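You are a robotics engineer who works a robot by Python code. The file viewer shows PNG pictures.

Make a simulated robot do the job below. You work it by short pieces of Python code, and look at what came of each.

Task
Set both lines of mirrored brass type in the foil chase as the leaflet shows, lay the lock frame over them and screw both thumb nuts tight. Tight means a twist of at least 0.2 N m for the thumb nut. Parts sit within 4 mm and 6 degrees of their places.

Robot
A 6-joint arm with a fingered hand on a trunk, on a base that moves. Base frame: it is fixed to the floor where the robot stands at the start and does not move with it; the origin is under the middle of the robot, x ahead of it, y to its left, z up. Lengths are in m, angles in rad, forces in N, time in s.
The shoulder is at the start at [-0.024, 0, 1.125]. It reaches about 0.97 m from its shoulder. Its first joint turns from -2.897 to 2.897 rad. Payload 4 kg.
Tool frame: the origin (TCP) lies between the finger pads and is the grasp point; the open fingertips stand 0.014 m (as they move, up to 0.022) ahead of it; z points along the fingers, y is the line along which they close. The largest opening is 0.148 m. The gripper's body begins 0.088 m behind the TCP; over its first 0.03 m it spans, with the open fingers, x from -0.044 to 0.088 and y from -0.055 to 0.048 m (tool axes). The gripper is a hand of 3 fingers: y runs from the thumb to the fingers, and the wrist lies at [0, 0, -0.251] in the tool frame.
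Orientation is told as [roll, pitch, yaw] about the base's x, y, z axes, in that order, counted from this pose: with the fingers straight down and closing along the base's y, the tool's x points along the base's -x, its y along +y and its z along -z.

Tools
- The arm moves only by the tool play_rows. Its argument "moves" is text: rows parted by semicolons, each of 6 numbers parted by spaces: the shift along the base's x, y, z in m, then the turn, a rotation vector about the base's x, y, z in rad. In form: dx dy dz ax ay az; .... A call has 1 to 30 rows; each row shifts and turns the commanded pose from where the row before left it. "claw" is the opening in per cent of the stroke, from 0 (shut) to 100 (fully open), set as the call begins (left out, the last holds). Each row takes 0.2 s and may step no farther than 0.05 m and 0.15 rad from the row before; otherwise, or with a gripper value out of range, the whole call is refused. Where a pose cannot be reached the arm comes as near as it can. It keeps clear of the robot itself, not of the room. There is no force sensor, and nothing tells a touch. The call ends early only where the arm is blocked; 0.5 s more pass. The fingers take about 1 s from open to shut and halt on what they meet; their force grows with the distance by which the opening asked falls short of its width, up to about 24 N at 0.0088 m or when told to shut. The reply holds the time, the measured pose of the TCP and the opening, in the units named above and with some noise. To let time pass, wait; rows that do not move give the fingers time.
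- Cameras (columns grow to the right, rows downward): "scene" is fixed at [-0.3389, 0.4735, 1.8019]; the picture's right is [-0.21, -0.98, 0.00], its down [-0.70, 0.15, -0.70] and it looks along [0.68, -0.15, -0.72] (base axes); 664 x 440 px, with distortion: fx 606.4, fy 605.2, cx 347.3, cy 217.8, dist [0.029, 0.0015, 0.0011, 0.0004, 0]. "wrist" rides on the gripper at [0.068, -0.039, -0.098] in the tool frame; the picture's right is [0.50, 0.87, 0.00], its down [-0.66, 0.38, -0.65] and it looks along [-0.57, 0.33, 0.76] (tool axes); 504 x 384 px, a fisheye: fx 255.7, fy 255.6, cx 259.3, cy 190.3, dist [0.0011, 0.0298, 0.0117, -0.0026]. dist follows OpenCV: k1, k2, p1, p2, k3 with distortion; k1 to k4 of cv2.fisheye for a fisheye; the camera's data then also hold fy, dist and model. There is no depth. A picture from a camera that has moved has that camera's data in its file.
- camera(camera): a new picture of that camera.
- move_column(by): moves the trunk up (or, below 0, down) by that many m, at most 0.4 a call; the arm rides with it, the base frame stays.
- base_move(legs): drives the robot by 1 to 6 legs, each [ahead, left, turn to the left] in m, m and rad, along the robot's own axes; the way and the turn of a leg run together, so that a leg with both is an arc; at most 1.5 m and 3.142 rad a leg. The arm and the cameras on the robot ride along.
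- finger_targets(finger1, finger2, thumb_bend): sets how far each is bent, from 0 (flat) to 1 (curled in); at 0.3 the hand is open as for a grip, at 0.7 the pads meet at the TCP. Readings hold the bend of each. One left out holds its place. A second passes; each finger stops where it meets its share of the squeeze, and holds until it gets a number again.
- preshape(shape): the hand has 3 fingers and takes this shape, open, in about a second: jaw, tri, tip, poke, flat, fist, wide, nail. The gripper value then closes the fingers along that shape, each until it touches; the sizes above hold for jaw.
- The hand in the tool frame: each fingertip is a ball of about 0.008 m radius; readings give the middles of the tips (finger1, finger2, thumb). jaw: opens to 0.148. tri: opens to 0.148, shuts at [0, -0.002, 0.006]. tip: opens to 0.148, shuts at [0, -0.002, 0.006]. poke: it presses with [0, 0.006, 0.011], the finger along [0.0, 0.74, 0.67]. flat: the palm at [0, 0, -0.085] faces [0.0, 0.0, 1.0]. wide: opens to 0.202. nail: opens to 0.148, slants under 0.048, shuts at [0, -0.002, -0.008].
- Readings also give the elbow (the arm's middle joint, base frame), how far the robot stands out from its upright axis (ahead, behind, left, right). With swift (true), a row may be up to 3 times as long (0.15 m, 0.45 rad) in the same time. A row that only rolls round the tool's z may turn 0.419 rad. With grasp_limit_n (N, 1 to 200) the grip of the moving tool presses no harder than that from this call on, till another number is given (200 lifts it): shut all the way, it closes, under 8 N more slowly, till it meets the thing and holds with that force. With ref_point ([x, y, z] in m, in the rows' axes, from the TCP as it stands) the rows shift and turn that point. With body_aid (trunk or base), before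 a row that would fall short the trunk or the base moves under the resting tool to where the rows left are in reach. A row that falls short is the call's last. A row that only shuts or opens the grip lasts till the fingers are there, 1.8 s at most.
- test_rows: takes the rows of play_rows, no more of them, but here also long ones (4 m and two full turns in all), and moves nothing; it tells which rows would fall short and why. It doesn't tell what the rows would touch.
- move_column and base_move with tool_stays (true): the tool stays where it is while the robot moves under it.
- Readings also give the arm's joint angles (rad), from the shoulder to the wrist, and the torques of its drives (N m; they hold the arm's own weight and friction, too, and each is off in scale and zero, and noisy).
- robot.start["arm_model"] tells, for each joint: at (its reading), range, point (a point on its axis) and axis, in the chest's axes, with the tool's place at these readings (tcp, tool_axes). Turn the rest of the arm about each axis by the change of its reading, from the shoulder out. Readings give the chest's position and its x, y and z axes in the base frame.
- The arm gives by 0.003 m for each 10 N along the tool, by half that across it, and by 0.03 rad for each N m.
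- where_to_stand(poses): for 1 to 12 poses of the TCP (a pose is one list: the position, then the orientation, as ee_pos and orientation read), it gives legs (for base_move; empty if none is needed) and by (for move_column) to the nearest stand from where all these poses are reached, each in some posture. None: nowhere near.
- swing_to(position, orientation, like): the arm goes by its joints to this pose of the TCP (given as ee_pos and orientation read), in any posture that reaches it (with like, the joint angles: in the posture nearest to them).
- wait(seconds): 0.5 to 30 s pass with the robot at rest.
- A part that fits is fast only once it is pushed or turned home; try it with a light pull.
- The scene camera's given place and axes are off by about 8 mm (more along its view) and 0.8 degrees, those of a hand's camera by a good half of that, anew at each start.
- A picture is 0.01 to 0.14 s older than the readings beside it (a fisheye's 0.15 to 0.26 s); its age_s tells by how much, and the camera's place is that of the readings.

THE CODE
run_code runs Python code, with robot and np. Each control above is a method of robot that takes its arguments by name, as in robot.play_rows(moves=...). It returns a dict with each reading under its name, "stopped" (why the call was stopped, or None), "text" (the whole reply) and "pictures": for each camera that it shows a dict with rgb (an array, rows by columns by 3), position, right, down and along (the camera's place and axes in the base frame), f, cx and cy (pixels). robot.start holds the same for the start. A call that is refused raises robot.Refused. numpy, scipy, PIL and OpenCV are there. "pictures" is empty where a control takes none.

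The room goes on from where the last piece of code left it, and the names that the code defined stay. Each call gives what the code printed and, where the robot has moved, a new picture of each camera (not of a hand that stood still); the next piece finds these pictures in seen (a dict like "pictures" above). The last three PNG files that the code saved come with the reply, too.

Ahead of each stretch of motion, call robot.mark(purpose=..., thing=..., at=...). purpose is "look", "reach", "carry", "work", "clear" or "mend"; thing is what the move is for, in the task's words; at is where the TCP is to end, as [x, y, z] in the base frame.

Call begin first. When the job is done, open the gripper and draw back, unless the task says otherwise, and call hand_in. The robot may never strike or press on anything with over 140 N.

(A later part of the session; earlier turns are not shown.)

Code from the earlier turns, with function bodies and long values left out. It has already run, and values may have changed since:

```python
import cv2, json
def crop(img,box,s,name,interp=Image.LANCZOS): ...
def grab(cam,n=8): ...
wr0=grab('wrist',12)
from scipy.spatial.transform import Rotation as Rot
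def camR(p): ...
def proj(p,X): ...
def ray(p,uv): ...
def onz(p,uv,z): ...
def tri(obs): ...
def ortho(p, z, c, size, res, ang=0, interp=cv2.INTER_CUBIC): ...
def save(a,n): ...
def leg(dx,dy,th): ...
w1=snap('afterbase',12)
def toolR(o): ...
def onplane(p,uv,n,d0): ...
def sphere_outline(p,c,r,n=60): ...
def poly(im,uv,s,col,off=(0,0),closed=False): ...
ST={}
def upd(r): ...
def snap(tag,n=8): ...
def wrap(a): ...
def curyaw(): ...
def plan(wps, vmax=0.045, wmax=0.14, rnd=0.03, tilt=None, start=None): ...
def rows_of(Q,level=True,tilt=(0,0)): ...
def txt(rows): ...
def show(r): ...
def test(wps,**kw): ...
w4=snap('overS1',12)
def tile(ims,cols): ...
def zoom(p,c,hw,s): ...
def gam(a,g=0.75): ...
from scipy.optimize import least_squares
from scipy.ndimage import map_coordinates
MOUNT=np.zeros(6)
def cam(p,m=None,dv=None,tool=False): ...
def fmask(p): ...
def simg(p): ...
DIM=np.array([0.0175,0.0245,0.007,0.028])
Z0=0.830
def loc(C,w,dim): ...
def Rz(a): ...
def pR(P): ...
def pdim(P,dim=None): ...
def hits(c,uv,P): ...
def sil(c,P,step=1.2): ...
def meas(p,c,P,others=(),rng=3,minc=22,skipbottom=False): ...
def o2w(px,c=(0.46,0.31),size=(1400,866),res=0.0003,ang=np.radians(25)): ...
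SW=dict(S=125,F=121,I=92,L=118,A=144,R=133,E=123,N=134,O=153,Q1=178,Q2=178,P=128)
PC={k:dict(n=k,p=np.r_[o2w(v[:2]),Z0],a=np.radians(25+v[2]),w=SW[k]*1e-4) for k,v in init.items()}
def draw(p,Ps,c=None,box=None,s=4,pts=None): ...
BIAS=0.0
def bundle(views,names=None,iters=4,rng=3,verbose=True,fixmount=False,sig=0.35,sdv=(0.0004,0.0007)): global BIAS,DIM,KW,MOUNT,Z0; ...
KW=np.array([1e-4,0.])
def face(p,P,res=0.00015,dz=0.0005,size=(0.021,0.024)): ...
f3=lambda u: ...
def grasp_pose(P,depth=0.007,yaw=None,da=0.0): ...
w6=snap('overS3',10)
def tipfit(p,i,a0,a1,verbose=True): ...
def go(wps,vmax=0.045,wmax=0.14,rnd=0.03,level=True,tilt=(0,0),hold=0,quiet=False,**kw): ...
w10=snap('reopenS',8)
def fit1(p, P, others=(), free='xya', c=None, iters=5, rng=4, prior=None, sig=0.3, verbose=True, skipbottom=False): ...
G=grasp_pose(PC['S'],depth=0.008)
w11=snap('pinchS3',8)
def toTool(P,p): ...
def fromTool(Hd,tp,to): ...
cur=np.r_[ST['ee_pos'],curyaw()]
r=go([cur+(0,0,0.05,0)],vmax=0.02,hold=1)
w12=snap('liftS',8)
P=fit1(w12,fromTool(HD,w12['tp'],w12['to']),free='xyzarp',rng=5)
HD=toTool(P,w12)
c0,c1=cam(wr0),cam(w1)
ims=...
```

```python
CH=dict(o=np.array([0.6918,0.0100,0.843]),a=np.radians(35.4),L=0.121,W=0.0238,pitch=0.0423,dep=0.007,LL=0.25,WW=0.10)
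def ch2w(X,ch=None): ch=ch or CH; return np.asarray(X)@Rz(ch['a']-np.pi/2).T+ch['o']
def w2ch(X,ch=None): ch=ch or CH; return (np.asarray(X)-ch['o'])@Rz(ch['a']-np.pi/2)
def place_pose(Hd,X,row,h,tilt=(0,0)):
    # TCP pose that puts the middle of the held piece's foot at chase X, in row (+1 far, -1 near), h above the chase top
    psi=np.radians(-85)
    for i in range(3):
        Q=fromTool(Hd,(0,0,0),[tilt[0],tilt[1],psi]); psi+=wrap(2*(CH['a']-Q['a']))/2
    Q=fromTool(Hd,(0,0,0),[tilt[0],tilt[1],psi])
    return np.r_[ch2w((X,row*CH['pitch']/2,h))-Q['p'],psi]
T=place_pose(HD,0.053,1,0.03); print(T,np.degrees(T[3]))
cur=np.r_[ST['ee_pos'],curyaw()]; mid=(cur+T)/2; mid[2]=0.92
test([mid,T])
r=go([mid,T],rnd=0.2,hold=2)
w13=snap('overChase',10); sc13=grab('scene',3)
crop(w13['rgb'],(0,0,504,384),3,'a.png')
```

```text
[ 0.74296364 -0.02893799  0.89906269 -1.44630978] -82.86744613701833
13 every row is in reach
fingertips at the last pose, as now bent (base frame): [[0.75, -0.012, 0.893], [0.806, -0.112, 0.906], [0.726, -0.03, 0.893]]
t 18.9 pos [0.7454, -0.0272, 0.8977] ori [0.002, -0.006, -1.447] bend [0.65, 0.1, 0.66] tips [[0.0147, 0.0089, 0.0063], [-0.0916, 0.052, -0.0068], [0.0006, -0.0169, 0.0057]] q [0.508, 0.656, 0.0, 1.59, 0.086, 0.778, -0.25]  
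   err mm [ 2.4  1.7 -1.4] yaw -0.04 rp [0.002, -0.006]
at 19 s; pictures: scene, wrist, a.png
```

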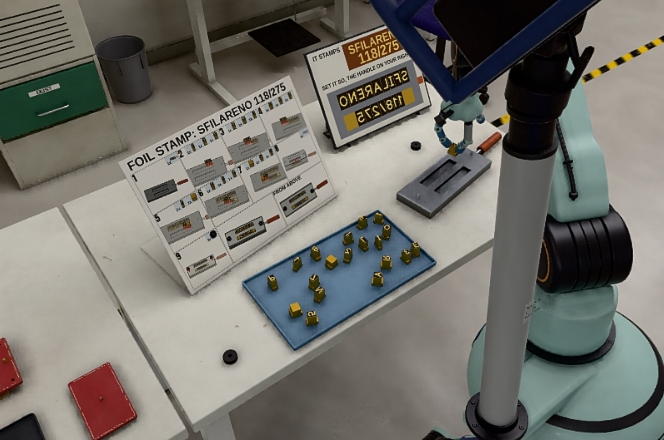

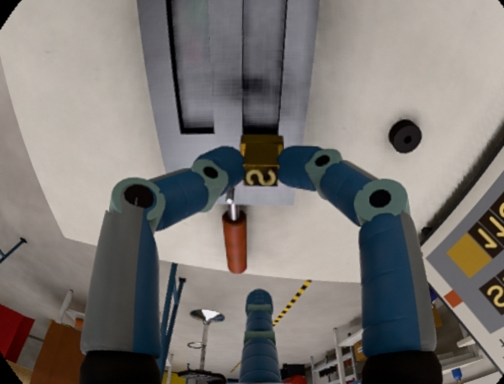

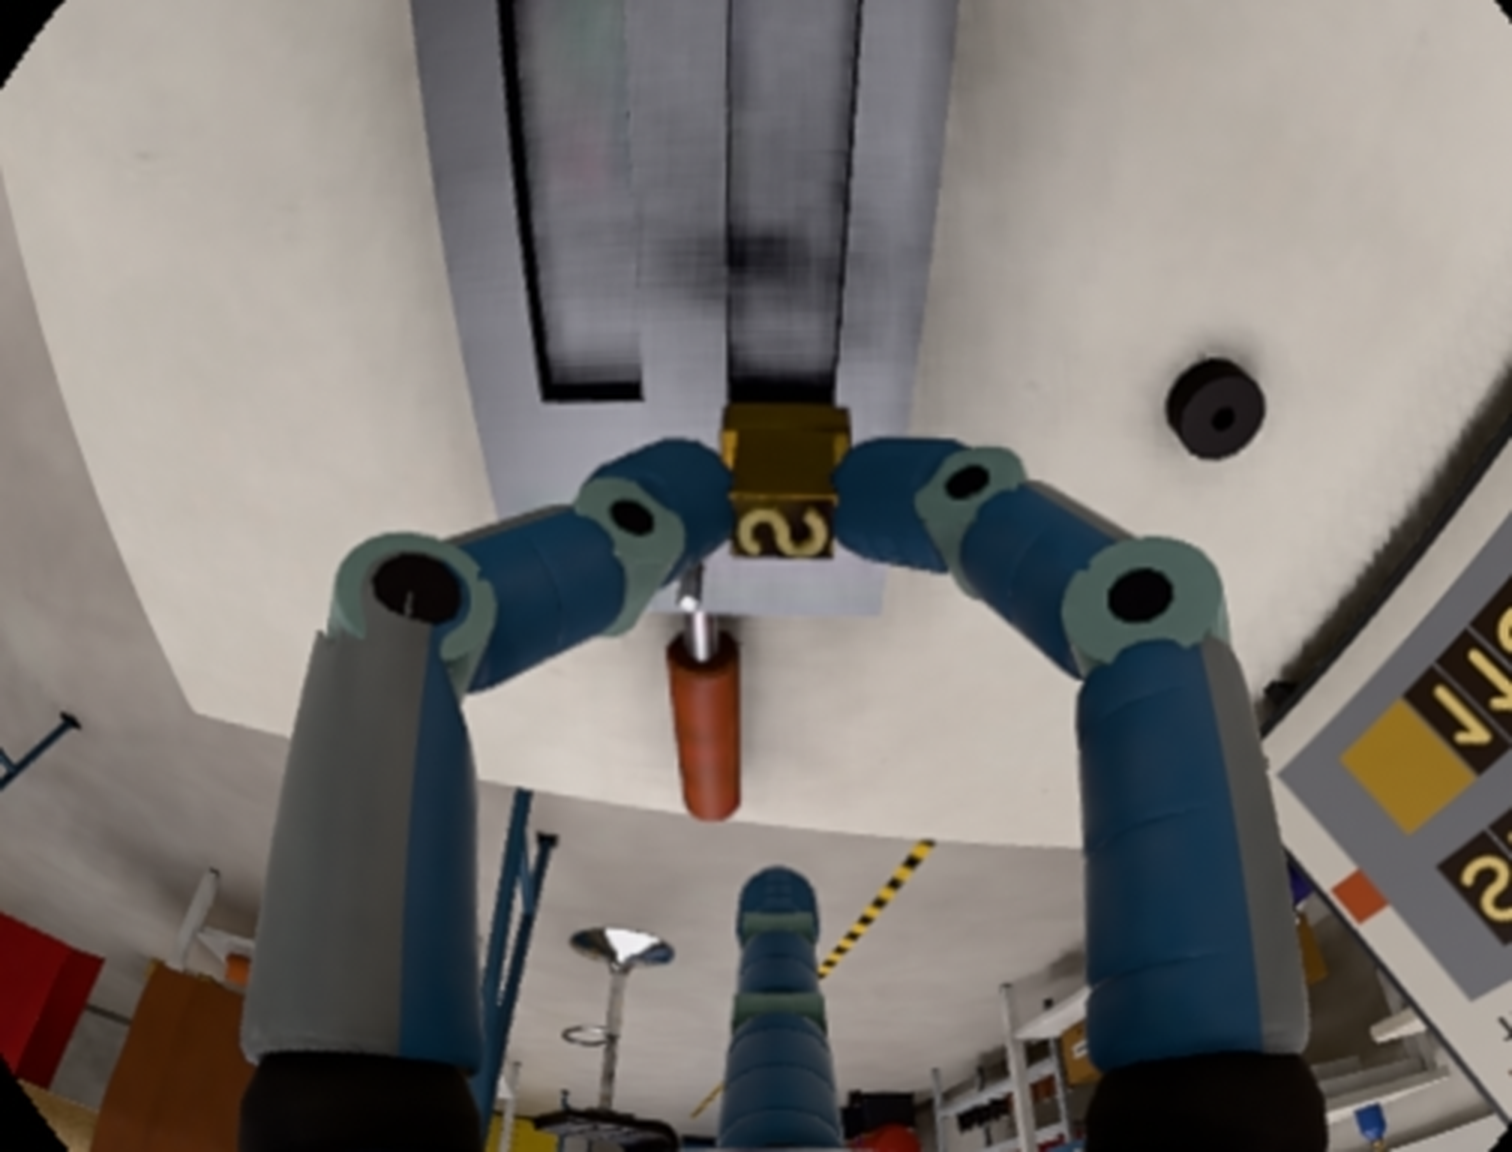

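```python
def limg(p):
    if 'limg' not in p: p['limg']=p['rgb'].astype(np.float32)@np.float32([.299,.587,.114])
    return p['limg']
# chase point coefficients: X=(L/2,LL/2), Y=(pitch/2,W/2,WW/2), Z=(-dep)
def chloc(C,ch): return np.stack([C[:,0]*ch['L']/2+C[:,1]*ch['LL']/2,C[:,2]*ch['pitch']/2+C[:,3]*ch['W']/2+C[:,4]*ch['WW']/2,-C[:,5]*ch['dep']],-1)
def chmeas(p,c,ch,occ=(),rng=3,outer=True,rows=(1,-1)):
    out=[]; Lm=limg(p); cc=w2ch(c['position'],ch); Hh,Ww=Lm.shape
    E=[]
    for row in rows:
        for s in(-1,1):
            if (cc[1]-(row*ch['pitch']+s*ch['W'])/2)*s<-0.003: E.append(('wall',(-.97,0,row,s,0,0),(.97,0,row,s,0,0),(0,s,0),50))
            if (cc[0]-s*ch['L']/2)*s<-0.003: E.append(('wall',(s,0,row,-.8,0,0),(s,0,row,.8,0,0),(s,0,0),12))
    if outer:
        for s in(-1,1):
            if (cc[1]-s*ch['WW']/2)*s<0: E.append(('out',(0,-.95,0,0,s,0),(0,.95,0,0,s,0),(0,s,0),50))
            else: E.append(('side',(0,-.95,0,0,s,0),(0,.95,0,0,s,0),(0,s,0),50))
            for a,b in((-.9,-.3),(.3,.9)):
                E.append(('out' if (cc[0]-s*ch['LL']/2)*s<0 else 'side',(0,s,0,0,a,0),(0,s,0,0,b,0),(s,0,0),8))
    for kind,a,b,n,m in E:
        a=np.array(a,float);b=np.array(b,float); C=a+np.outer(np.linspace(0,1,m),b-a)
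        X=chloc(C,ch); uv=proj(c,ch2w(X,ch)); tg=proj(c,ch2w(X+chloc((b-a)[None],ch)*1e-3,ch))-uv; tg/=np.linalg.norm(tg,axis=1)[:,None]
        N=np.c_[tg[:,1],-tg[:,0]]; N*=np.sign(((proj(c,ch2w(X+np.array(n)*1e-4,ch))-uv)*N).sum(1))[:,None]
        ub=proj(c,ch2w(X-(0,0,ch['dep']),ch)); bw=((uv-ub)*N).sum(1)
        k=(uv[:,0]>6)&(uv[:,0]<Ww-7)&(uv[:,1]>3)&(uv[:,1]<Hh-7)
        for O in occ:
            for q in(uv+3*N,uv,ub-3*N if kind=='wall' else uv-3*N): k&=~hits(c,q,O)
        for i in np.where(k)[0]:
            if fmask(p)[int(uv[i,1]+.5),int(uv[i,0]+.5)]: continue
            def prof(u0):
                t=np.arange(-rng-3,rng+3.01,0.25); Xs=u0+t[:,None]*N[i]
                return t,np.mean([map_coordinates(Lm,[Xs[:,1]+d*tg[i,1],Xs[:,0]+d*tg[i,0]],order=1,mode='nearest') for d in(-1,0,1)],0)
            def step(u0,sg,mc=14):
                t,s=prof(u0); s=s*sg; g=(s[8:]-s[:-8])*(abs(t[4:-4])<=rng); j=g.argmax()+4
                if j<6 or j>len(t)-7 or s[j+6]-s[j-6]<mc: return None
                m_=(s[j+6]+s[j-6])/2; seg=s[j-6:j+7]; q=np.where((seg[:-1]<m_)&(seg[1:]>=m_))[0]
                if not len(q): return None
                q=q[0]; return u0+(t[j-6+q]+0.25*(m_-seg[q])/(seg[q+1]-seg[q]))*N[i]
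            if kind=='wall' and bw[i]<3:
                u0=(uv[i]+ub[i])/2; t,s=prof(u0); d=(s[:-16]+s[16:])/2-s[8:-8]; j=(d*(abs(t[8:-8])<=rng)).argmax()
                if d[j]>8 and 0<j<len(d)-1:
                    w=np.maximum(d-0.5*d[j],0)*(abs(np.arange(len(d))-j)<6); Ci=C[i].copy(); Ci[5]=.5; out.append((Ci,u0+(w@t[8:-8])/w.sum()*N[i],N[i],0))
            else:
                u=step(uv[i],-1 if kind=='side' else 1)
                if u is not None: out.append((C[i],u,N[i],1 if kind=='wall' else 2))
                if kind=='wall':
                    u=step(ub[i],-1); Ci=C[i].copy(); Ci[5]=1
                    if u is not None: out.append((Ci,u,N[i],3))
    return [np.array([o[i] for o in out]) for i in range(4)]
def fitch(views,ch,free=('x','y','z','a','L','W','pitch','dep','LL','WW'),iters=4,rng=5,dvs=(0.0005,0.002),outer=True,verbose=True,rows=(1,-1)):
    pr=dict(x=.01,y=.01,z=.005,a=.05,L=.003,W=.002,pitch=.002,dep=.003,LL=.005,WW=.005); ch0=ch; nf=len(free); nv=len(views) if dvs else 0
    def mk(v):
        d=dict(zip(free,v[:nf]*np.array([pr[k] for k in free]))); q=dict(ch0)
        q['o']=ch0['o']+(d.get('x',0),d.get('y',0),d.get('z',0))
        for k in('a','L','W','pitch','dep','LL','WW'): q[k]=ch0[k]+d.get(k,0)
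        return q
    def cs(v): return [cam(p,dv=v[nf+6*i:nf+6*i+6]*np.repeat(dvs,3)) if dvs else cam(p) for i,p in enumerate(views)]
    v=np.zeros(nf+6*nv)
    for it in range(iters):
        M=[chmeas(p,c,mk(v),p.get('occ',()),rng=rng if it<iters-2 else 2,outer=outer,rows=rows) for p,c in zip(views,cs(v))]
        def f(v):
            q=mk(v); e=np.concatenate([((proj(c,ch2w(chloc(m[0],q),q))-m[1])*m[2]).sum(1)/np.array([.3,.3,.5,.6])[m[3]] for c,m in zip(cs(v),M)])
            return np.r_[np.sign(e)*np.sqrt(2*np.log1p(e*e/2))*0.5,v]
        s=least_squares(f,v,x_scale=0.1); v=s.x
    q=mk(v); sd=np.sqrt(np.diag(np.linalg.inv(s.jac.T@s.jac)))[:nf]*np.array([pr[k] for k in free])
    for p,m in zip(views,M): p['chpts']=m[1]
    if verbose: print('chase n',[len(m[0]) for m in M],'rms',round(np.std(s.fun[:-len(v)])*.6,2),'o',q['o'].round(4),'a',round(np.degrees(q['a']),2),{k:round(float(q[k])*1000,2) for k in('L','W','pitch','dep','LL','WW') if k in free},'sd',(sd*1000).round(2), (v[nf:].reshape(-1,6)*np.repeat(dvs,3)*1000).round(1) if dvs else '')
    return q
def drawch(im,c,ch,box,s,col=(0,255,255)):
    for row in(1,-1):
        cs_=np.array([(-1,-1),(1,-1),(1,1),(-1,1),(-1,-1)])*(ch['L']/2,ch['W']/2)+(0,row*ch['pitch']/2)
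        for a,b in zip(cs_[:-1],cs_[1:]): poly(im,proj(c,ch2w(np.c_[a+np.outer(np.linspace(0,1,30),b-a),np.zeros(30)],ch)),s,col,box[:2])
    cs_=np.array([(-1,-1),(1,-1),(1,1),(-1,1),(-1,-1)])*(ch['LL']/2,ch['WW']/2)
    for a,b in zip(cs_[:-1],cs_[1:]): poly(im,proj(c,ch2w(np.c_[a+np.outer(np.linspace(0,1,30),b-a),np.zeros(30)],ch)),s,col,box[:2])
    return im
Pn=fromTool(HD,w13['tp'],w13['to']); w13['occ']=[Pn]
CH1=fitch([wr0,w1,w11,w12,w13],CH,rng=7,iters=5)
box=(130,0,330,230); im=draw(w13,[Pn],box=box,s=5,pts=w13['chpts']); save(drawch(im,cam(w13),CH1,box,5),'a.png')
```

```text
chase n [247, 262, 75, 163, 200] rms 0.18 o [0.6927 0.011  0.8459] a 35.39 {'L': 120.92, 'W': 23.32, 'pitch': 42.07, 'dep': 8.86, 'LL': 250.5, 'WW': 100.04} sd [0.52 0.51 0.54 1.57 0.75 0.13 0.14 0.24 0.77 0.3 ] [[ 0.3 -0.   0.2 -0.2 -2.2  0.1]
 [ 0.3  0.1  0.3 -0.6 -2.4  1.8]
 [ 0.1  0.2 -0.  -0.4 -0.9  1.4]
 [ 0.2  0.4 -0.2  1.3  0.5  3.3]
 [-0.8 -0.7 -0.2 -0.7  0.5 -0.1]]
at 19 s; pictures: a.png
```

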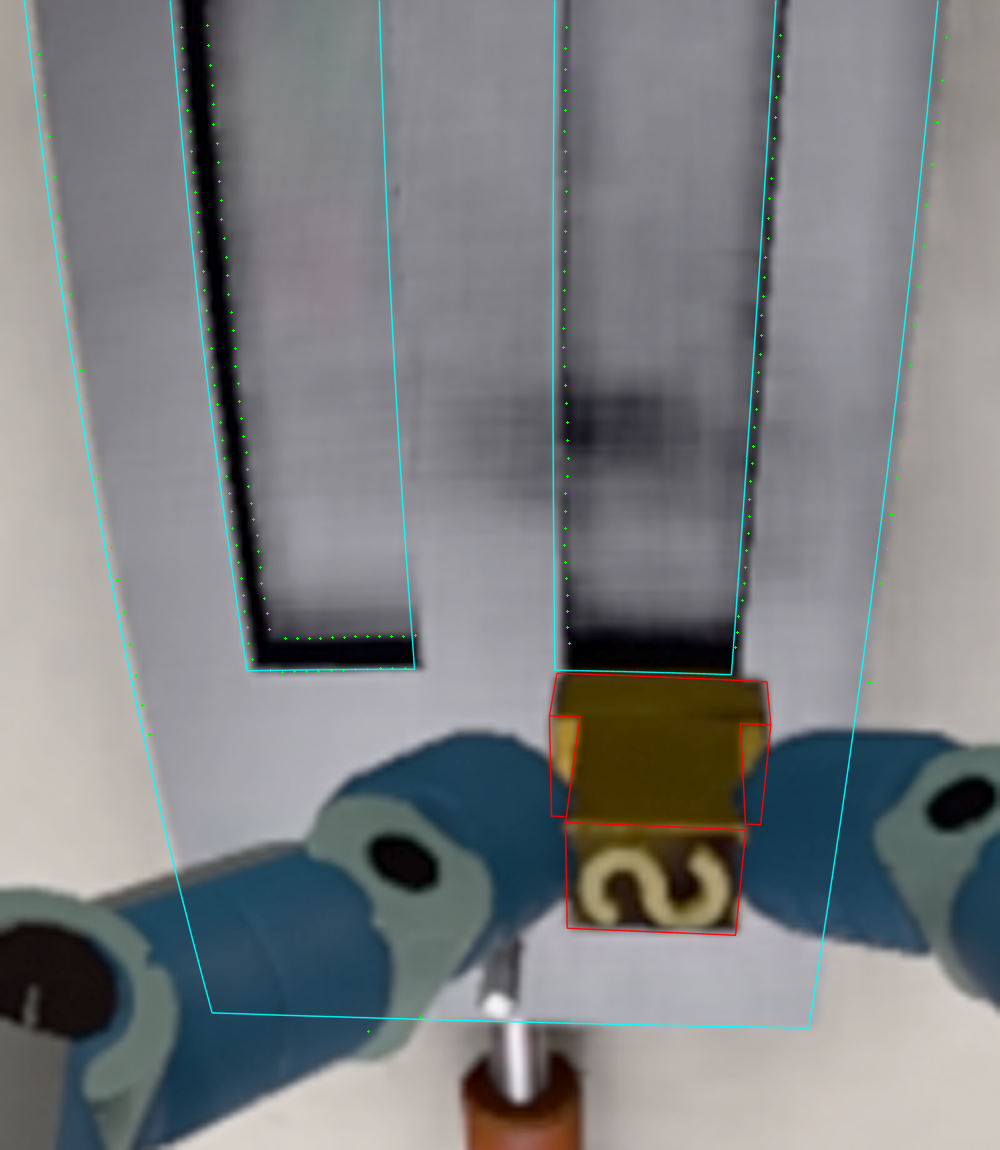

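```python
CH=CH1
def bundle2(views,iters=2,sdv=(0.0005,0.0015),verbose=True):
    global MOUNT,DIM,Z0,BIAS,KW,CH
    names=[k for k in PC if k!='S']; ck=('a','L','W','pitch','dep','LL','WW')
    for it in range(iters):
        OB=[];CM=[]
        for p in views:
            c=cam(p); pres=[PC[k] for k in p.get('present',PC)]+p.get('occ',[]); o=[]
            for pi,k in enumerate(names):
                if k not in p.get('present',PC): continue
                if np.linalg.norm(PC[k]['p']-c['position'])>0.6 or (PC[k]['p']-c['position'])@c['along']<0: continue
                C,uv,N=meas(p,c,PC[k],pres,rng=3 if it==0 else 2)
                if len(C)>=6: o.append((np.full(len(C),pi),C,uv,N))
            OB.append([np.concatenate([q[i] for q in o]) for i in range(4)] if o else None)
            m=chmeas(p,c,CH,p.get('occ',()),rng=3 if it==0 else 2) if p.get('usech',True) else [[]]
            CM.append(m if len(m[0])>10 else None)
        nv,npc=len(views),len(names); isq=np.array([k[0]=='Q' for k in names])
        x0=np.r_[MOUNT,DIM,Z0,BIAS,PC['Q1']['dH'],KW,CH['o'],[CH[k] for k in ck],np.concatenate([p.get('dv',np.zeros(6)) for p in views]),np.concatenate([[*PC[k]['p'][:2],PC[k]['a'],PC[k]['w']] for k in names])]
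        o1=25;o2=o1+6*nv; sw=np.array([SW[k] for k in names])
        def mkch(x): return dict(zip(ck,x[18:25]),o=x[15:18])
        def f(x):
            res=[]; V=x[o2:].reshape(-1,4); q=mkch(x)
            for i,p in enumerate(views):
                d=x[o1+6*i:o1+6*i+6]; c=cam(p,x[:6],d)
                if OB[i] is not None:
                    pi,C,uv,N=OB[i]; L=loc(C,V[pi,3],x[6:10]); L[:,2]+=C[:,4]*isq[pi]*x[12]; a=V[pi,2]-np.pi/2
                    X=np.c_[V[pi,0]+np.cos(a)*L[:,0]-np.sin(a)*L[:,1],V[pi,1]+np.sin(a)*L[:,0]+np.cos(a)*L[:,1],x[10]+L[:,2]]
                    e=(((proj(c,X)-uv)*N).sum(1)+x[11])/0.35; res.append(np.sign(e)*np.sqrt(2*np.log1p(e*e/2))*0.5)
                if CM[i] is not None:
                    m=CM[i]; e=((proj(c,ch2w(chloc(m[0],q),q))-m[1])*m[2]).sum(1)/np.array([.3,.3,.5,.6])[m[3]]; res.append(np.sign(e)*np.sqrt(2*np.log1p(e*e/2))*0.4)
                s=p.get('sdv',sdv) if 'tp' in p else (0.006,0.01); res.append(d[:3]/s[0]);res.append(d[3:]/s[1])
            res.append(x[:3]/(0.003,0.003,0.0002));res.append(x[3:6]/0.006);res.append([x[11]/0.2])
            res.append((V[:,3]-(x[13]*sw+x[14]))/0.0002); res.append((x[o2:]-x0[o2:])/np.tile([.01,.01,.5,.01],npc)); res.append([x[14]/0.001])
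            return np.concatenate(res)
        xs=np.r_[[1e-3]*3,[2e-3]*3,[1e-3]*5,0.1,1e-3,1e-5,1e-3,[1e-3]*10,[1e-3]*(6*nv),[1e-3,1e-3,.02,1e-3]*npc]
        sol=least_squares(lambda y:f(x0+y*xs),np.zeros(len(x0)),max_nfev=8); x=x0+sol.x*xs
        MOUNT=x[:6];DIM=x[6:10];Z0=x[10];BIAS=x[11];KW=x[13:15];CH=mkch(x)
        for k in('Q1','Q2'):PC[k]['dH']=x[12]
        for i,p in enumerate(views): p['dv']=x[o1+6*i:o1+6*i+6]
        for pi,k in enumerate(names):
            v=x[o2+4*pi:o2+4*pi+4]; PC[k].update(p=np.r_[v[:2],Z0],a=v[2],w=v[3])
    sd=np.sqrt(np.diag(np.linalg.inv(sol.jac.T@sol.jac)))*xs
    print('rms',np.sqrt(np.mean(sol.fun**2))*.7,'mount',(MOUNT*1000).round(1),'sd',(sd[:6]*1000).round(1)); print('dim',(DIM*1000).round(2),(sd[6:10]*1000).round(2),'z0',round(Z0,4),'bias',round(BIAS,2),'dH',round(x[12],4),'KW',KW)
    print('chase',CH['o'].round(4),round(np.degrees(CH['a']),2),{k:round(float(CH[k])*1000,2) for k in ck[1:]})
    if verbose:
        for p in views: print(p.get('tag'),(p['dv']*1000).round(1))
for p in (w10,w11,w12,w13): p['present']=[k for k in PC if k!='S']
w12['occ']=[fromTool(HD,w12['tp'],w12['to'])]; w11['occ']=[PC['S']]
w6['present']=w12['present']; w4['present']=w12['present']; w4['usech']=False; w4['sdv']=(0.0015,0.003)
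w1['present']=wr0['present']=w12['present']; w13['dv']=np.array([-.8,-.7,-.2,-.7,.5,0])*1e-3
bundle2([wr0,w1,w4,w6,w11,w12,w13],iters=3)
```

```text
rms 0.2411303156870876 mount [ 1.8 -1.8 -0.  -0.8 -0.4 -3.3] sd [0.6 0.6 0.2 1.  1.  1.7]
dim [16.48 22.79  9.   27.48] [0.12 0.13 0.2  0.12] z0 0.8295 bias -0.08 dH -0.0063 KW [ 0.00011002 -0.00105874]
chase [0.692  0.0111 0.8469] 35.54 {'L': 120.84, 'W': 23.19, 'pitch': 41.8, 'dep': 8.81, 'LL': 249.61, 'WW': 99.45}
None [ 0.4 -0.3  0.1 -0.5 -1.1 -0.5]
afterbase [-0.5 -0.3  0.5 -0.5  0.7  0.7]
overS1 [-1.1 -1.   1.5 -1.9  0.4 -2.2]
overS3 [-0.4 -0.   0.6  1.2  0.2  0. ]
pinchS3 [0.2 0.6 0.4 0.4 0.4 0.1]
liftS [ 0.7 -0.1 -1.6 -0.5 -1.1  1. ]
overChase [-0.3  0.1 -0.2  0.1  0.1 -0.6]
at 19 s; pictures: none, as the robot has not moved
```

```python
SET={}
def inhand(p,Hd,free='xyzarp',prior=None,others=(),verbose=False,rng=4):
    # fit the held piece in the tool frame (a frame with x along the camera's heading, z up)
    A=Rz(-np.pi/6)@np.diag([-1,1,-1.]); ct=cam(p,tool=True); c=dict(ct); c['position']=A@ct['position']
    for k in('right','down','along'): c[k]=A@ct[k]
    R=A@Hd['R']; a=np.arctan2(R[1,1],R[0,1])
    P=dict(n=Hd['n'],w=Hd['w'],dH=Hd['dH'],p=A@Hd['p'],a=a,tilt=Rot.from_matrix(R@Rz(a-np.pi/2).T).as_rotvec())
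    Rt=toolR(p['to']); oth=[]
    for O in others:
        Ro=A@Rt.T@pR(O); ao=np.arctan2(Ro[1,1],Ro[0,1]); oth.append(dict(O,p=A@Rt.T@(O['p']-p['tp']),a=ao,tilt=Rot.from_matrix(Ro@Rz(ao-np.pi/2).T).as_rotvec()))
    pr=dict(x=.003,y=.003,z=.0004,a=.1,r=.06,p=.03); pr.update(prior or {})
    P=fit1(p,P,oth,free=free,c=c,rng=rng,prior=pr,verbose=verbose)
    return dict(Hd,R=A.T@pR(P),p=A.T@P['p'])
def relpose(Q,ch):
    R=Rz(ch['a']-np.pi/2).T@pR(Q); X=w2ch(Q['p'],ch); yaw=wrap(2*(Q['a']-ch['a']))/2
    return X,yaw,np.array([R[0,2],R[1,2]])
def look(p,row,Hd,zoomit=True,name='a.png',fitp=True,rng=4,prior=None):
    oth=list(SET.values())
    if fitp: Hd=inhand(p,Hd,others=oth,verbose=True,rng=rng,prior=prior)
    Q=fromTool(Hd,p['tp'],p['to']); p['occ']=[Q]+oth; p['present']=[]
    ch=fitch([p],CH,free=('x','y','a'),dvs=None,rng=5,verbose=False)
    X,yaw,tl=relpose(Q,ch)
    print('chase shift',(w2ch(ch['o'])*1000).round(2),round(np.degrees(ch['a']-CH['a']),2),len(p['chpts']),'| foot X %.2f dY %.2f h %.2f yaw %.2f leanX %.1f leanY %.1f'%(X[0]*1e3,(X[1]-row*CH['pitch']/2)*1e3,X[2]*1e3,np.degrees(yaw),*np.degrees(tl)))
    if zoomit:
        box=(200,90,325,205); im=draw(p,[Q],box=box,s=6); save(drawch(im,cam(p),ch,box,6),name)
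    return Hd,ch,X,yaw,tl
PC['S']['w']=0.0128; HD['w']=0.0128
HD=toTool(fit1(w11,PC['S'],verbose=False),w11); print(HD['p'])
HD,ch,X,yaw,tl=look(w13,1,HD)
print(HD['p'])
```

```text
[ 0.00699624 -0.00390596  0.02668836]
S n 59 rms 0.19 {'x': (1.08, 0.3), 'y': (0.19, 0.08), 'z': (0.24, 0.35), 'a': (np.float64(0.4), np.float64(1.0)), 'r': (np.float64(2.0), np.float64(0.6)), 'p': (np.float64(2.2), np.float64(0.7))}
chase shift [ 0.03 -0.02  0.  ] 0.07 200 | foot X 54.55 dY 1.03 h 24.32 yaw 1.94 leanX 1.6 leanY -1.9
[ 0.00725068 -0.00295862  0.02642649]
at 19 s; pictures: a.png
```

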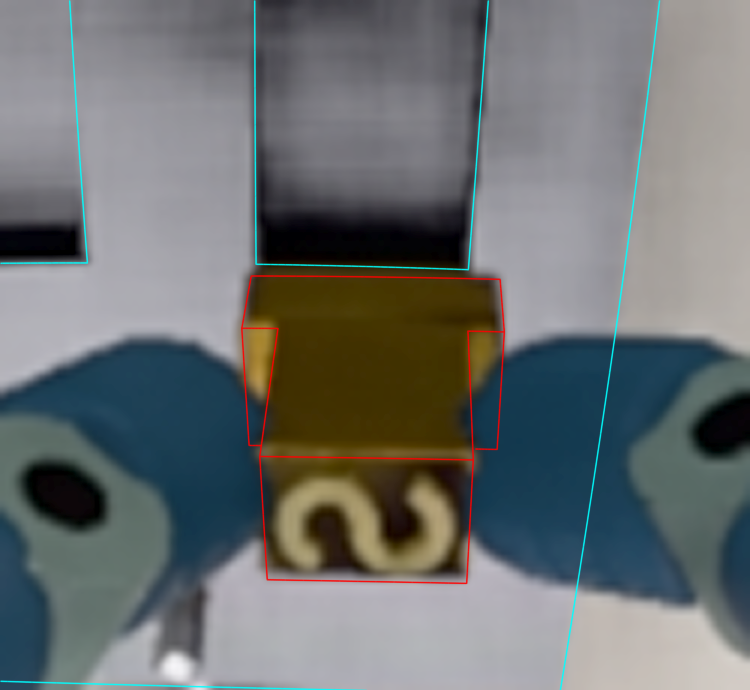

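```python
def corr(ch,Hd,Xt,row,ht,dyaw,dY=0):
    # TCP pose that brings the foot to (Xt,row,ht) of the chase as seen, turning the hand by dyaw
    o=ST['orientation']; psi=curyaw()+dyaw
    Q=fromTool(Hd,(0,0,0),[o[0],o[1],psi])
    return np.r_[ch2w((Xt,row*ch['pitch']/2+dY,ht),ch)-Q['p'],psi]
T=corr(ch,HD,0.052,1,0.003,-np.radians(1.5)); print(T-np.r_[ST['ee_pos'],curyaw()])
robot.mark(purpose='carry',thing='brass type S',at=(T[:3]-(0,0,0.012)).round(4).tolist())
r=go([T],vmax=0.012,hold=2,level=False)
w14=snap('lowS',10)
HD,ch,X,yaw,tl=look(w14,1,HD)
```

```text
[-0.00249748  0.0013809  -0.02132481 -0.02617994]
t 20.2 pos [0.7408, -0.0265, 0.8748] ori [0.003, -0.006, -1.471] bend [0.65, 0.1, 0.66] tips [[0.0147, 0.0089, 0.0063], [-0.0916, 0.052, -0.0068], [0.0006, -0.0169, 0.0057]] q [0.503, 0.686, 0.0, 1.607, 0.087, 0.73, -0.225]  
   err mm [-2.1 -0.7 -1.6] yaw 0.12 rp [0.003, -0.006]
S n 85 rms 0.22 {'x': (-0.21, 0.31), 'y': (0.06, 0.08), 'z': (0.29, 0.36), 'a': (np.float64(-0.6), np.float64(0.8)), 'r': (np.float64(0.4), np.float64(0.6)), 'p': (np.float64(1.0), np.float64(0.5))}
chase shift [-1.53 -1.09  0.  ] 0.13 180 | foot X 52.33 dY -0.88 h 1.73 yaw -0.14 leanX 2.5 leanY -2.3
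at 20 s; pictures: scene, wrist, a.png
```

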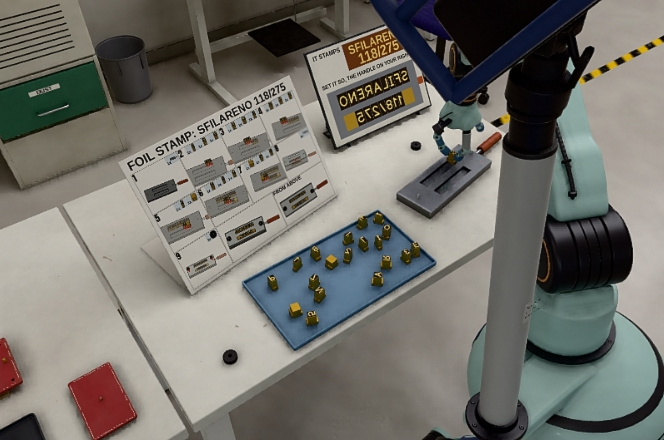

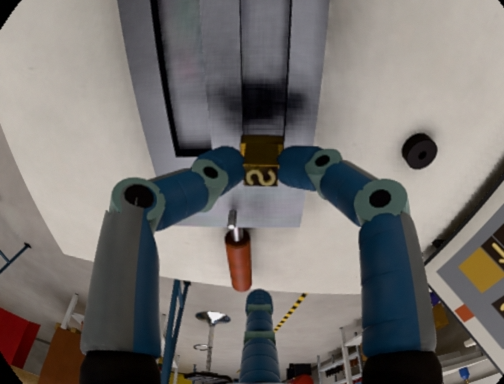

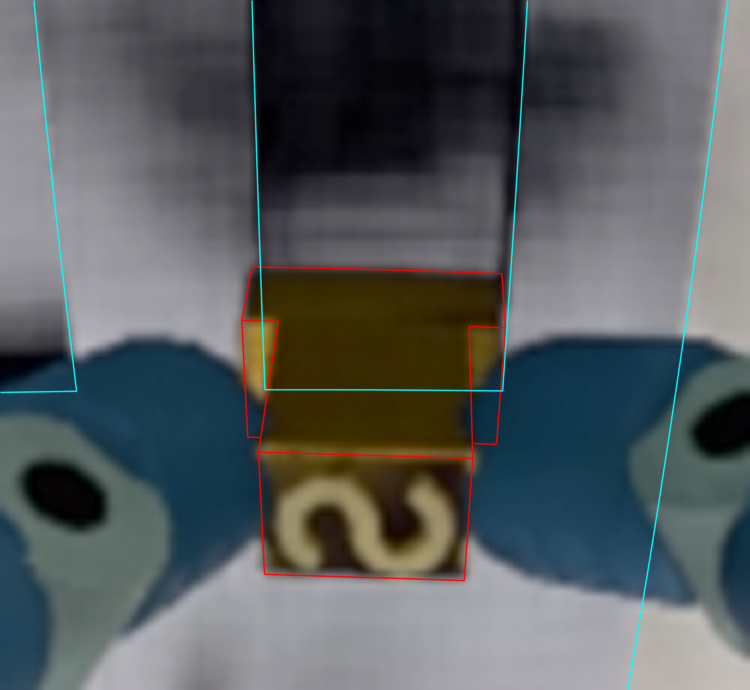

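```python
def look(p,row,Hd,zoomit=True,name='a.png',fitp=True,rng=4,prior=None):
    oth=list(SET.values())
    if fitp: Hd=inhand(p,Hd,others=oth,verbose=True,rng=rng,prior=prior)
    Q=fromTool(Hd,p['tp'],p['to']); p['occ']=[Q]+oth; p['present']=[]
    ch=fitch([p],CH,free=('x','y','z','a'),dvs=None,rng=5,verbose=False)
    X,yaw,tl=relpose(Q,ch); p['ch']=ch
    print('chase shift',(w2ch(ch['o'])*1000).round(2),round(np.degrees(ch['a']-CH['a']),2),len(p['chpts']),'| foot X %.2f dY %.2f h %.2f yaw %.2f leanX %.1f leanY %.1f'%(X[0]*1e3,(X[1]-row*CH['pitch']/2)*1e3,X[2]*1e3,np.degrees(yaw),*np.degrees(tl)))
    if zoomit:
        box=(200,90,325,205); im=draw(p,[Q],box=box,s=6); save(drawch(im,cam(p),ch,box,6),name)
    return Hd,ch,X,yaw,tl
for p in (w13,w14): look(p,1,HD,fitp=False,zoomit=False)
def step(ds,dyaw=0,hold=2,**kw):
    # rows given as shifts in the chase's axes (mm)
    rows=[np.r_[Rz(CH['a']-np.pi/2)@(np.array(d,float)/1000),0,0,dyaw/len(ds)] for d in ds]+[np.zeros(6)]*hold
    p0=np.array(ST['ee_pos']); r=upd(robot.play_rows(moves=txt(rows),**kw)); curyaw()
    print('t',r['clock'],'asked',np.sum(ds,0).round(2),'read',((np.array(r['ee_pos'])-p0)@Rz(CH['a']-np.pi/2)*1000).round(1),r['orientation'],r['fingertips'][0],r['fingertips'][2],r['stopped'] or '')
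    return r
r=step([(0,1.1,0)])
w15=snap('lowS2',10)
HD,ch,X,yaw,tl=look(w15,1,HD)
```

```text
chase shift [ 0.01 -0.01  0.03] 0.07 200 | foot X 53.98 dY 1.20 h 24.60 yaw 1.29 leanX 2.6 leanY -2.2
chase shift [-0.7  -1.18 -0.68] 0.1 179 | foot X 51.49 dY -0.77 h 2.40 yaw -0.11 leanX 2.5 leanY -2.3
t 20.9 asked [0.  1.1 0. ] read [-0.1 -0.  -0.2] [0.003, -0.006, -1.471] [0.0147, 0.0089, 0.0063] [0.0006, -0.0169, 0.0057] 
S n 85 rms 0.21 {'x': (-0.15, 0.3), 'y': (-0.01, 0.08), 'z': (0.22, 0.35), 'a': (np.float64(0.2), np.float64(0.8)), 'r': (np.float64(-0.0), np.float64(0.6)), 'p': (np.float64(-0.3), np.float64(0.5))}
chase shift [-0.8  -1.25 -0.65] 0.1 174 | foot X 51.39 dY -0.73 h 2.39 yaw 0.08 leanX 2.3 leanY -2.3
at 21 s; pictures: scene, wrist, a.png
```

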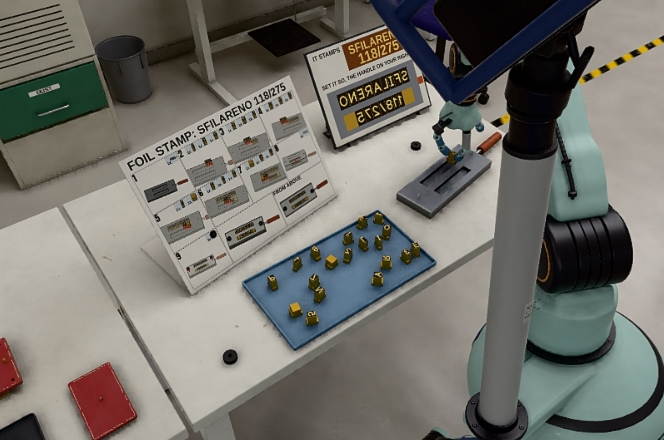

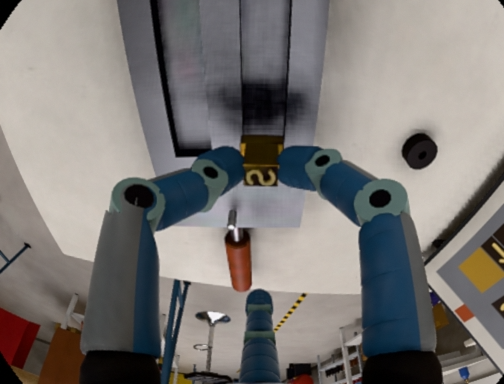

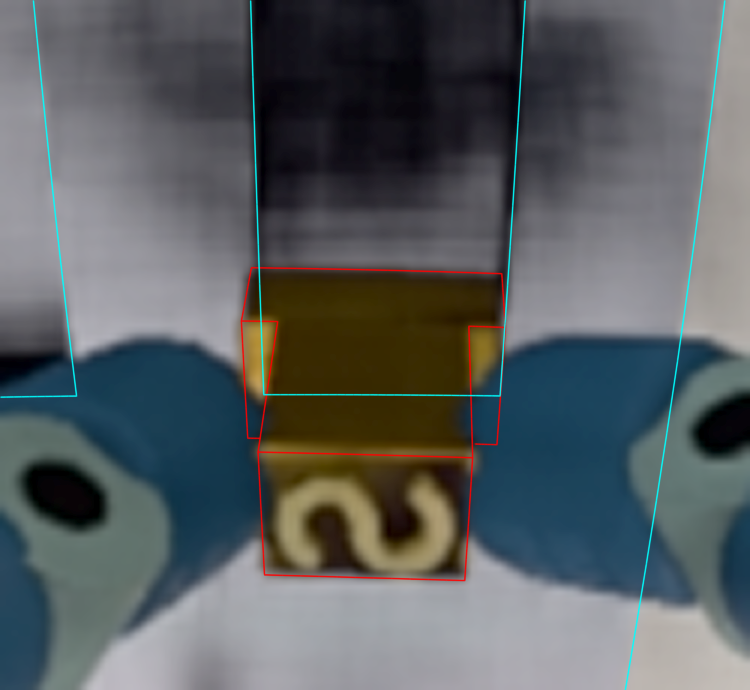

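```python
r=robot.test_rows(moves='0 0 0 0 0 0'); print(r)
print((np.array(ST['fingertips'])@toolR(ST['orientation']).T+ST['ee_pos']).round(4))
print(ST['joint angles'],ST['joint torques'],ST['chest position'])
```

```text
{'stopped': None, 'text': 'every row is in reach\nfingertips at the last pose, as now bent (base frame): [[0.749, -0.01, 0.871], [0.802, -0.112, 0.884], [0.725, -0.028, 0.871]]', 'every row is in reach': '', 'fingertips at the last pose, as now bent (base frame)': [[0.749, -0.01, 0.871], [0.802, -0.112, 0.884], [0.725, -0.028, 0.871]], 'pictures': {}}
[[ 0.7481 -0.0109  0.8682]
 [ 0.8015 -0.1123  0.8821]
 [ 0.7238 -0.0275  0.8688]]
[0.503, 0.686, 0.0, 1.607, 0.087, 0.73, -0.225] [0.33, -20.79, -0.06, -5.38, -0.04, -0.02, -0.03] [0.1603, -0.0025, 1.1284]
at 21 s; pictures: scene, wrist
```

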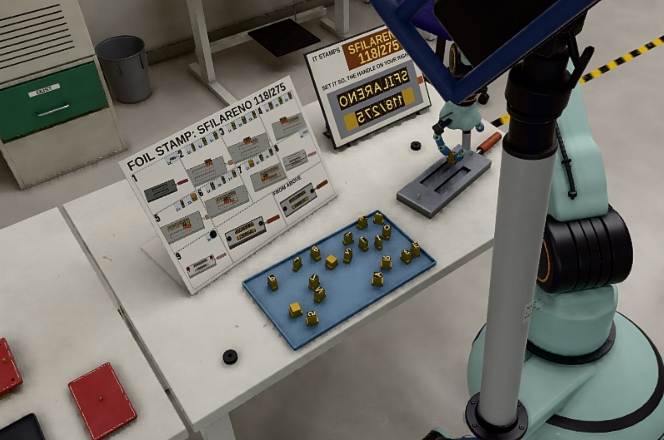

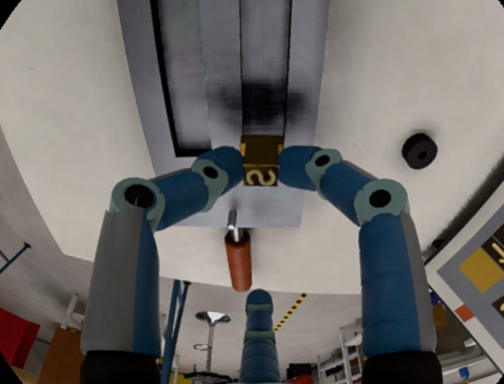

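```python
KEY='fingertips at the last pose, as now bent (base frame)'
def getcmd(n=10):
    A=[]
    for k in range(n):
        d=(k+0.5)/n*0.001-0.0005
        A.append(np.array(robot.test_rows(moves='%f %f %f 0 0 0'%(d,d,d))[KEY])-d)
    A=np.mean(A,0); t=np.array(ST['fingertips'])
    R,_=Rot.align_vectors(A-A.mean(0),t-t.mean(0)); R=R.as_matrix()
    return A.mean(0)-R@t.mean(0),Rot.from_matrix(R@np.diag([-1,1,-1])).as_euler('xyz')
print(getcmd(10),ST['ee_pos'],ST['orientation'])
print(getcmd(20))
```

```text
(array([ 0.741407  , -0.02615732,  0.87681002]), array([ 0.0225718 ,  0.00687519, -1.46969116])) [0.7407, -0.0264, 0.8746] [0.003, -0.006, -1.471]
(array([ 0.74141741, -0.02614517,  0.87675991]), array([ 0.02207016,  0.00658061, -1.46940053]))
at 21 s; pictures: scene, wrist
```

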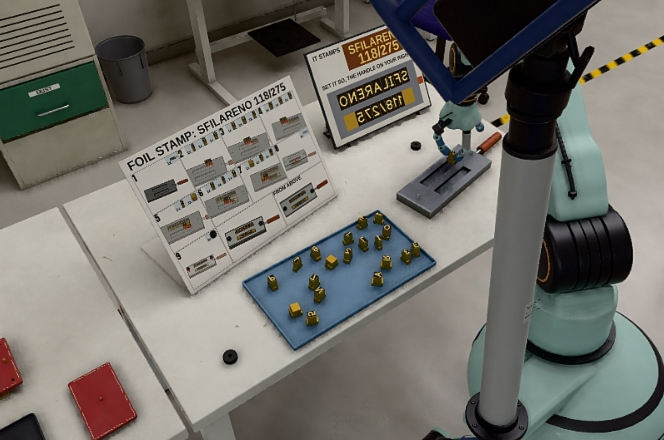

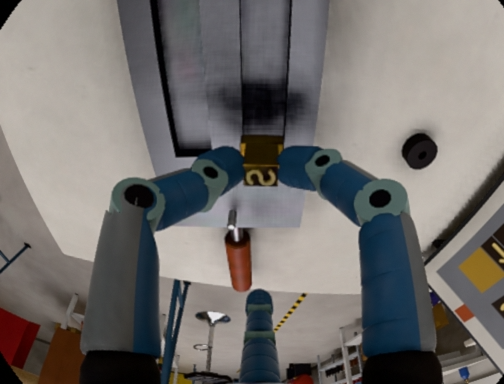

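```python
try:
    import matplotlib; matplotlib.use('Agg'); import matplotlib.pyplot as plt; HAVE=True
except Exception as e: HAVE=False; print(e)
def across(p,ch,X0,X1,z,Y0,Y1,img=None):
    Y=np.arange(Y0,Y1,0.0001); XX=np.linspace(X0,X1,25)
    G_=np.stack(np.broadcast_arrays(XX[:,None],Y[None,:],z),-1); uv=proj(cam(p),ch2w(G_,ch))
    return Y,map_coordinates(limg(p) if img is None else img,[uv[...,1],uv[...,0]],order=3).mean(0)
def plot(curves,name,size=(1200,500)):
    im=np.full((size[1],size[0],3),255,np.uint8); x0=min(c[0].min() for c in curves);x1=max(c[0].max() for c in curves); y0=min(c[1].min() for c in curves);y1=max(c[1].max() for c in curves)
    for v in np.arange(np.ceil(x0),x1,1):
        u=int((v-x0)/(x1-x0)*size[0]); cv2.line(im,(u,0),(u,size[1]),(150,150,150) if v%5==0 else (230,230,230),1)
        if v%5==0: cv2.putText(im,str(int(v)),(u+2,12),0,0.4,(0,0,0))
    for c,col in zip(curves,[(255,0,0),(0,150,0),(0,0,255),(0,0,0),(200,0,200)]):
        cv2.polylines(im,[np.c_[(c[0]-x0)/(x1-x0)*size[0],size[1]-10-(c[1]-y0)/(y1-y0)*(size[1]-30)].astype(np.int32)],False,col,1,cv2.LINE_AA)
    save(im,name)
cv=[]
for p,X0,X1 in((w13,-0.035,0.0),(w15,-0.02,0.005),(w13,0.0565,0.0585)):
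    Y,v=across(p,p['ch'],X0,X1,0,-0.038,0.038); cv.append((Y*1000,v))
Q=fromTool(HD,w15['tp'],w15['to']); Xq=w2ch(Q['p'],w15['ch'])
Y,v=across(w15,w15['ch'],Xq[0]-0.0064,Xq[0]-0.0064,Xq[2]+0.004,-0.038,0.038,simg(w15)); cv.append((Y*1000,v+20))
plot(cv,'a.png',(1520,500))
```

```text
No module named 'matplotlib'
at 21 s; pictures: a.png
```

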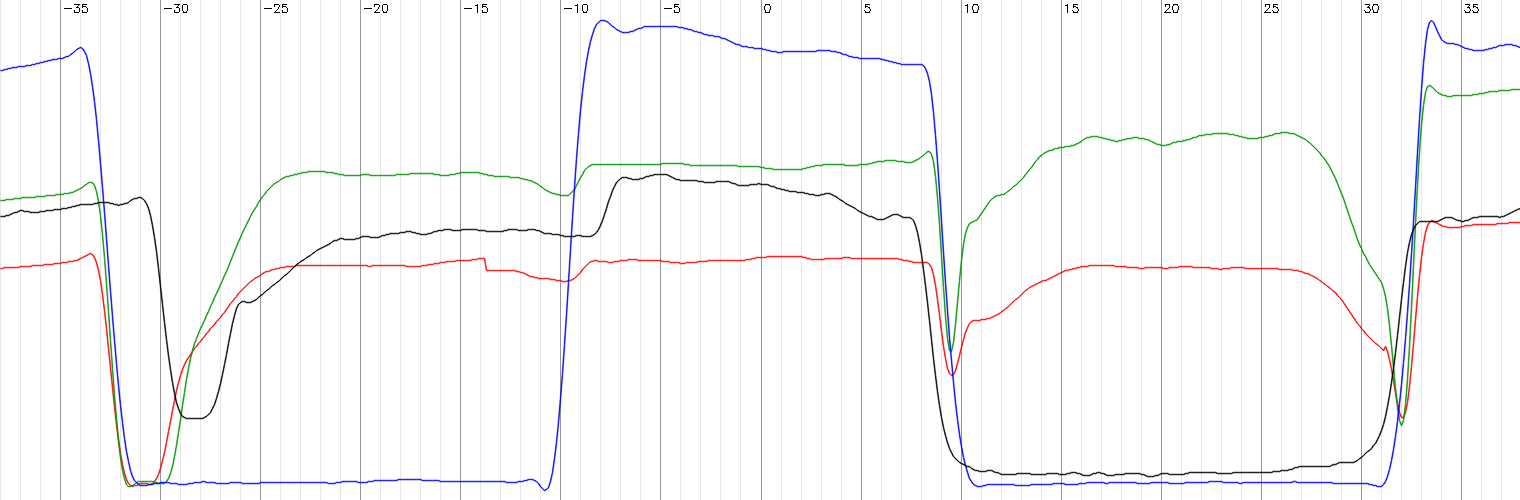

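```python
r=step([(0,0.7,-1.0)]); print(r['joint angles'])
w16=snap('lowS3',10)
HD,ch,X,yaw,tl=look(w16,1,HD)
```

```text
t 21.6 asked [ 0.   0.7 -1. ] read [-0.5  3.2 -0.4] [0.003, -0.006, -1.471] [0.0147, 0.0089, 0.0063] [0.0006, -0.0169, 0.0057] 
[0.501, 0.689, 0.0, 1.602, 0.087, 0.731, -0.223]
S n 84 rms 0.19 {'x': (-0.08, 0.3), 'y': (-0.07, 0.08), 'z': (0.09, 0.35), 'a': (np.float64(0.0), np.float64(0.8)), 'r': (np.float64(-0.6), np.float64(0.5)), 'p': (np.float64(0.2), np.float64(0.5))}
chase shift [-1.5   0.42 -0.92] 0.03 174 | foot X 51.40 dY 0.57 h 2.34 yaw 0.20 leanX 2.5 leanY -1.7
at 22 s; pictures: scene, wrist, a.png
```

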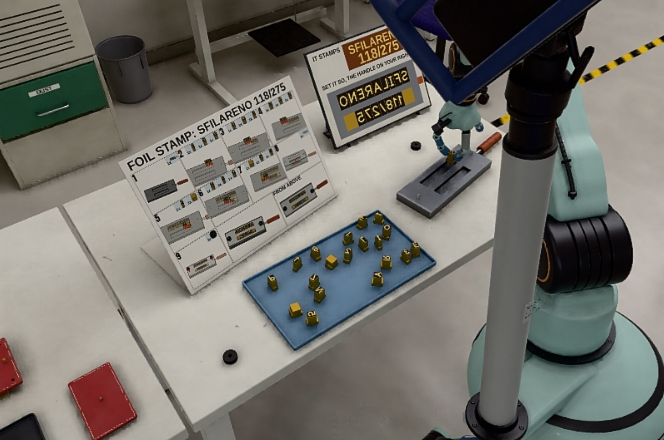

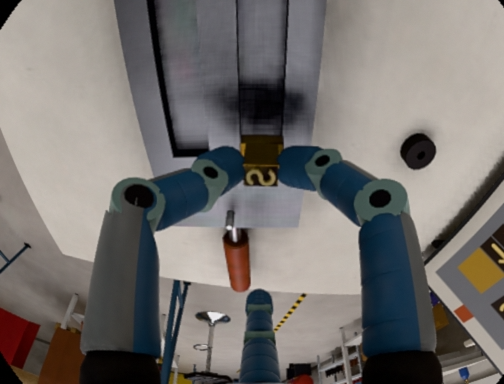

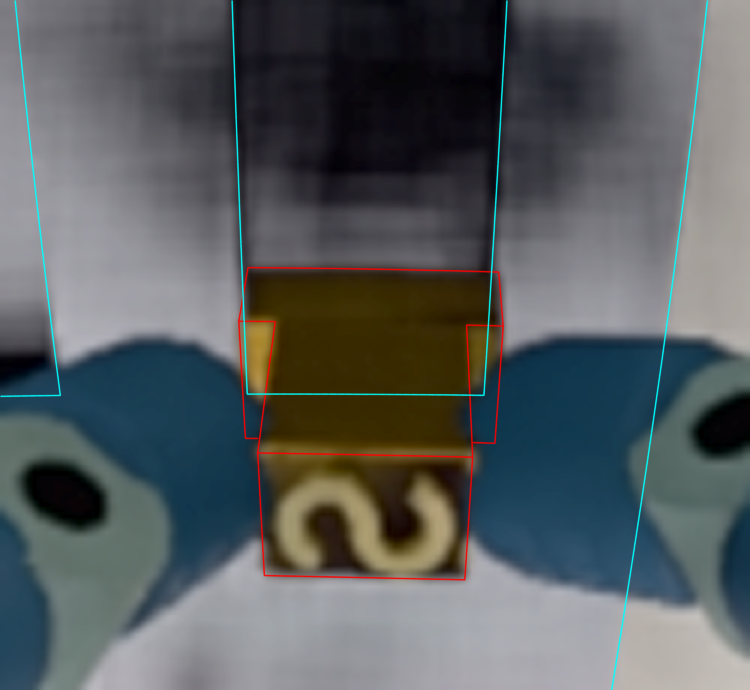

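```python
r=step([(0,0,-1.6),(0,-0.2,-1.4),(0,-0.6,-0.4),(0,-0.6,-0.4),(0,0.4,-1.6)]); print(r['joint angles'],r['joint torques'])
w17=snap('inS',10)
HD2,ch,X,yaw,tl=look(w17,1,HD,prior=dict(z=0.001))
```

```text
t 23.1 asked [ 0.  -1.  -5.4] read [ 0.9 -1.9 -3.3] [0.005, -0.006, -1.471] [0.0147, 0.0089, 0.0063] [0.0006, -0.0169, 0.0057] 
[0.503, 0.693, 0.0, 1.609, 0.089, 0.721, -0.227] [0.5, -20.33, -0.08, -4.89, -0.1, 0.07, -0.03]
S n 59 rms 0.23 {'x': (0.02, 0.5), 'y': (0.21, 0.08), 'z': (0.2, 0.6), 'a': (np.float64(0.7), np.float64(1.2)), 'r': (np.float64(1.1), np.float64(0.6)), 'p': (np.float64(-0.4), np.float64(0.8))}
chase shift [-0.15  0.27 -0.19] 0.1 173 | foot X 51.16 dY -0.53 h -1.49 yaw 0.82 leanX 2.0 leanY -2.9
at 23 s; pictures: scene, wrist, a.png
```

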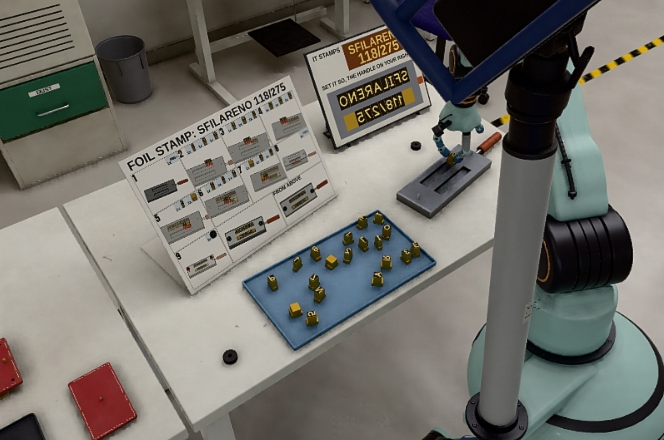

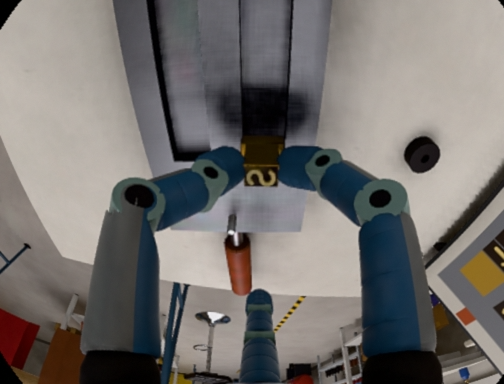

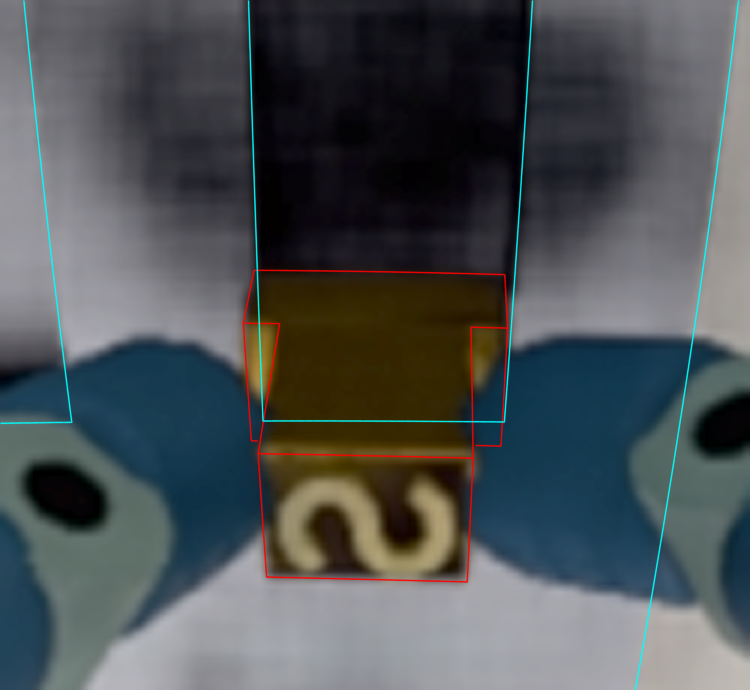

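```python
r=step([(0.5,0.3,-2.5),(0.8,0.2,-2.5),(0.9,0,-2.0),(0.8,0,-0.6)]); print(r['joint angles'],r['joint torques'])
w18=snap('downS',10)
HD2,ch,X,yaw,tl=look(w18,1,HD2,prior=dict(z=0.001))
```

```text
t 24.8 asked [ 3.   0.5 -7.6] read [ 3.8  0.3 -8.3] [0.003, -0.006, -1.471] [0.0155, 0.0097, 0.0059] [0.0001, -0.0168, 0.0065] 
[0.506, 0.714, 0.0, 1.597, 0.091, 0.712, -0.23] [0.55, -20.73, -0.12, -4.9, -0.08, -0.03, -0.01]
S n 44 rms 0.25 {'x': (-0.98, 0.59), 'y': (-0.32, 0.09), 'z': (0.38, 0.71), 'a': (np.float64(-2.8), np.float64(1.5)), 'r': (np.float64(-0.2), np.float64(1.2)), 'p': (np.float64(0.0), np.float64(1.7))}
chase shift [-0.15  0.14 -0.27] 0.05 160 | foot X 53.95 dY -0.47 h -9.33 yaw -1.93 leanX 2.0 leanY -2.6
at 25 s; pictures: scene, wrist, a.png
```

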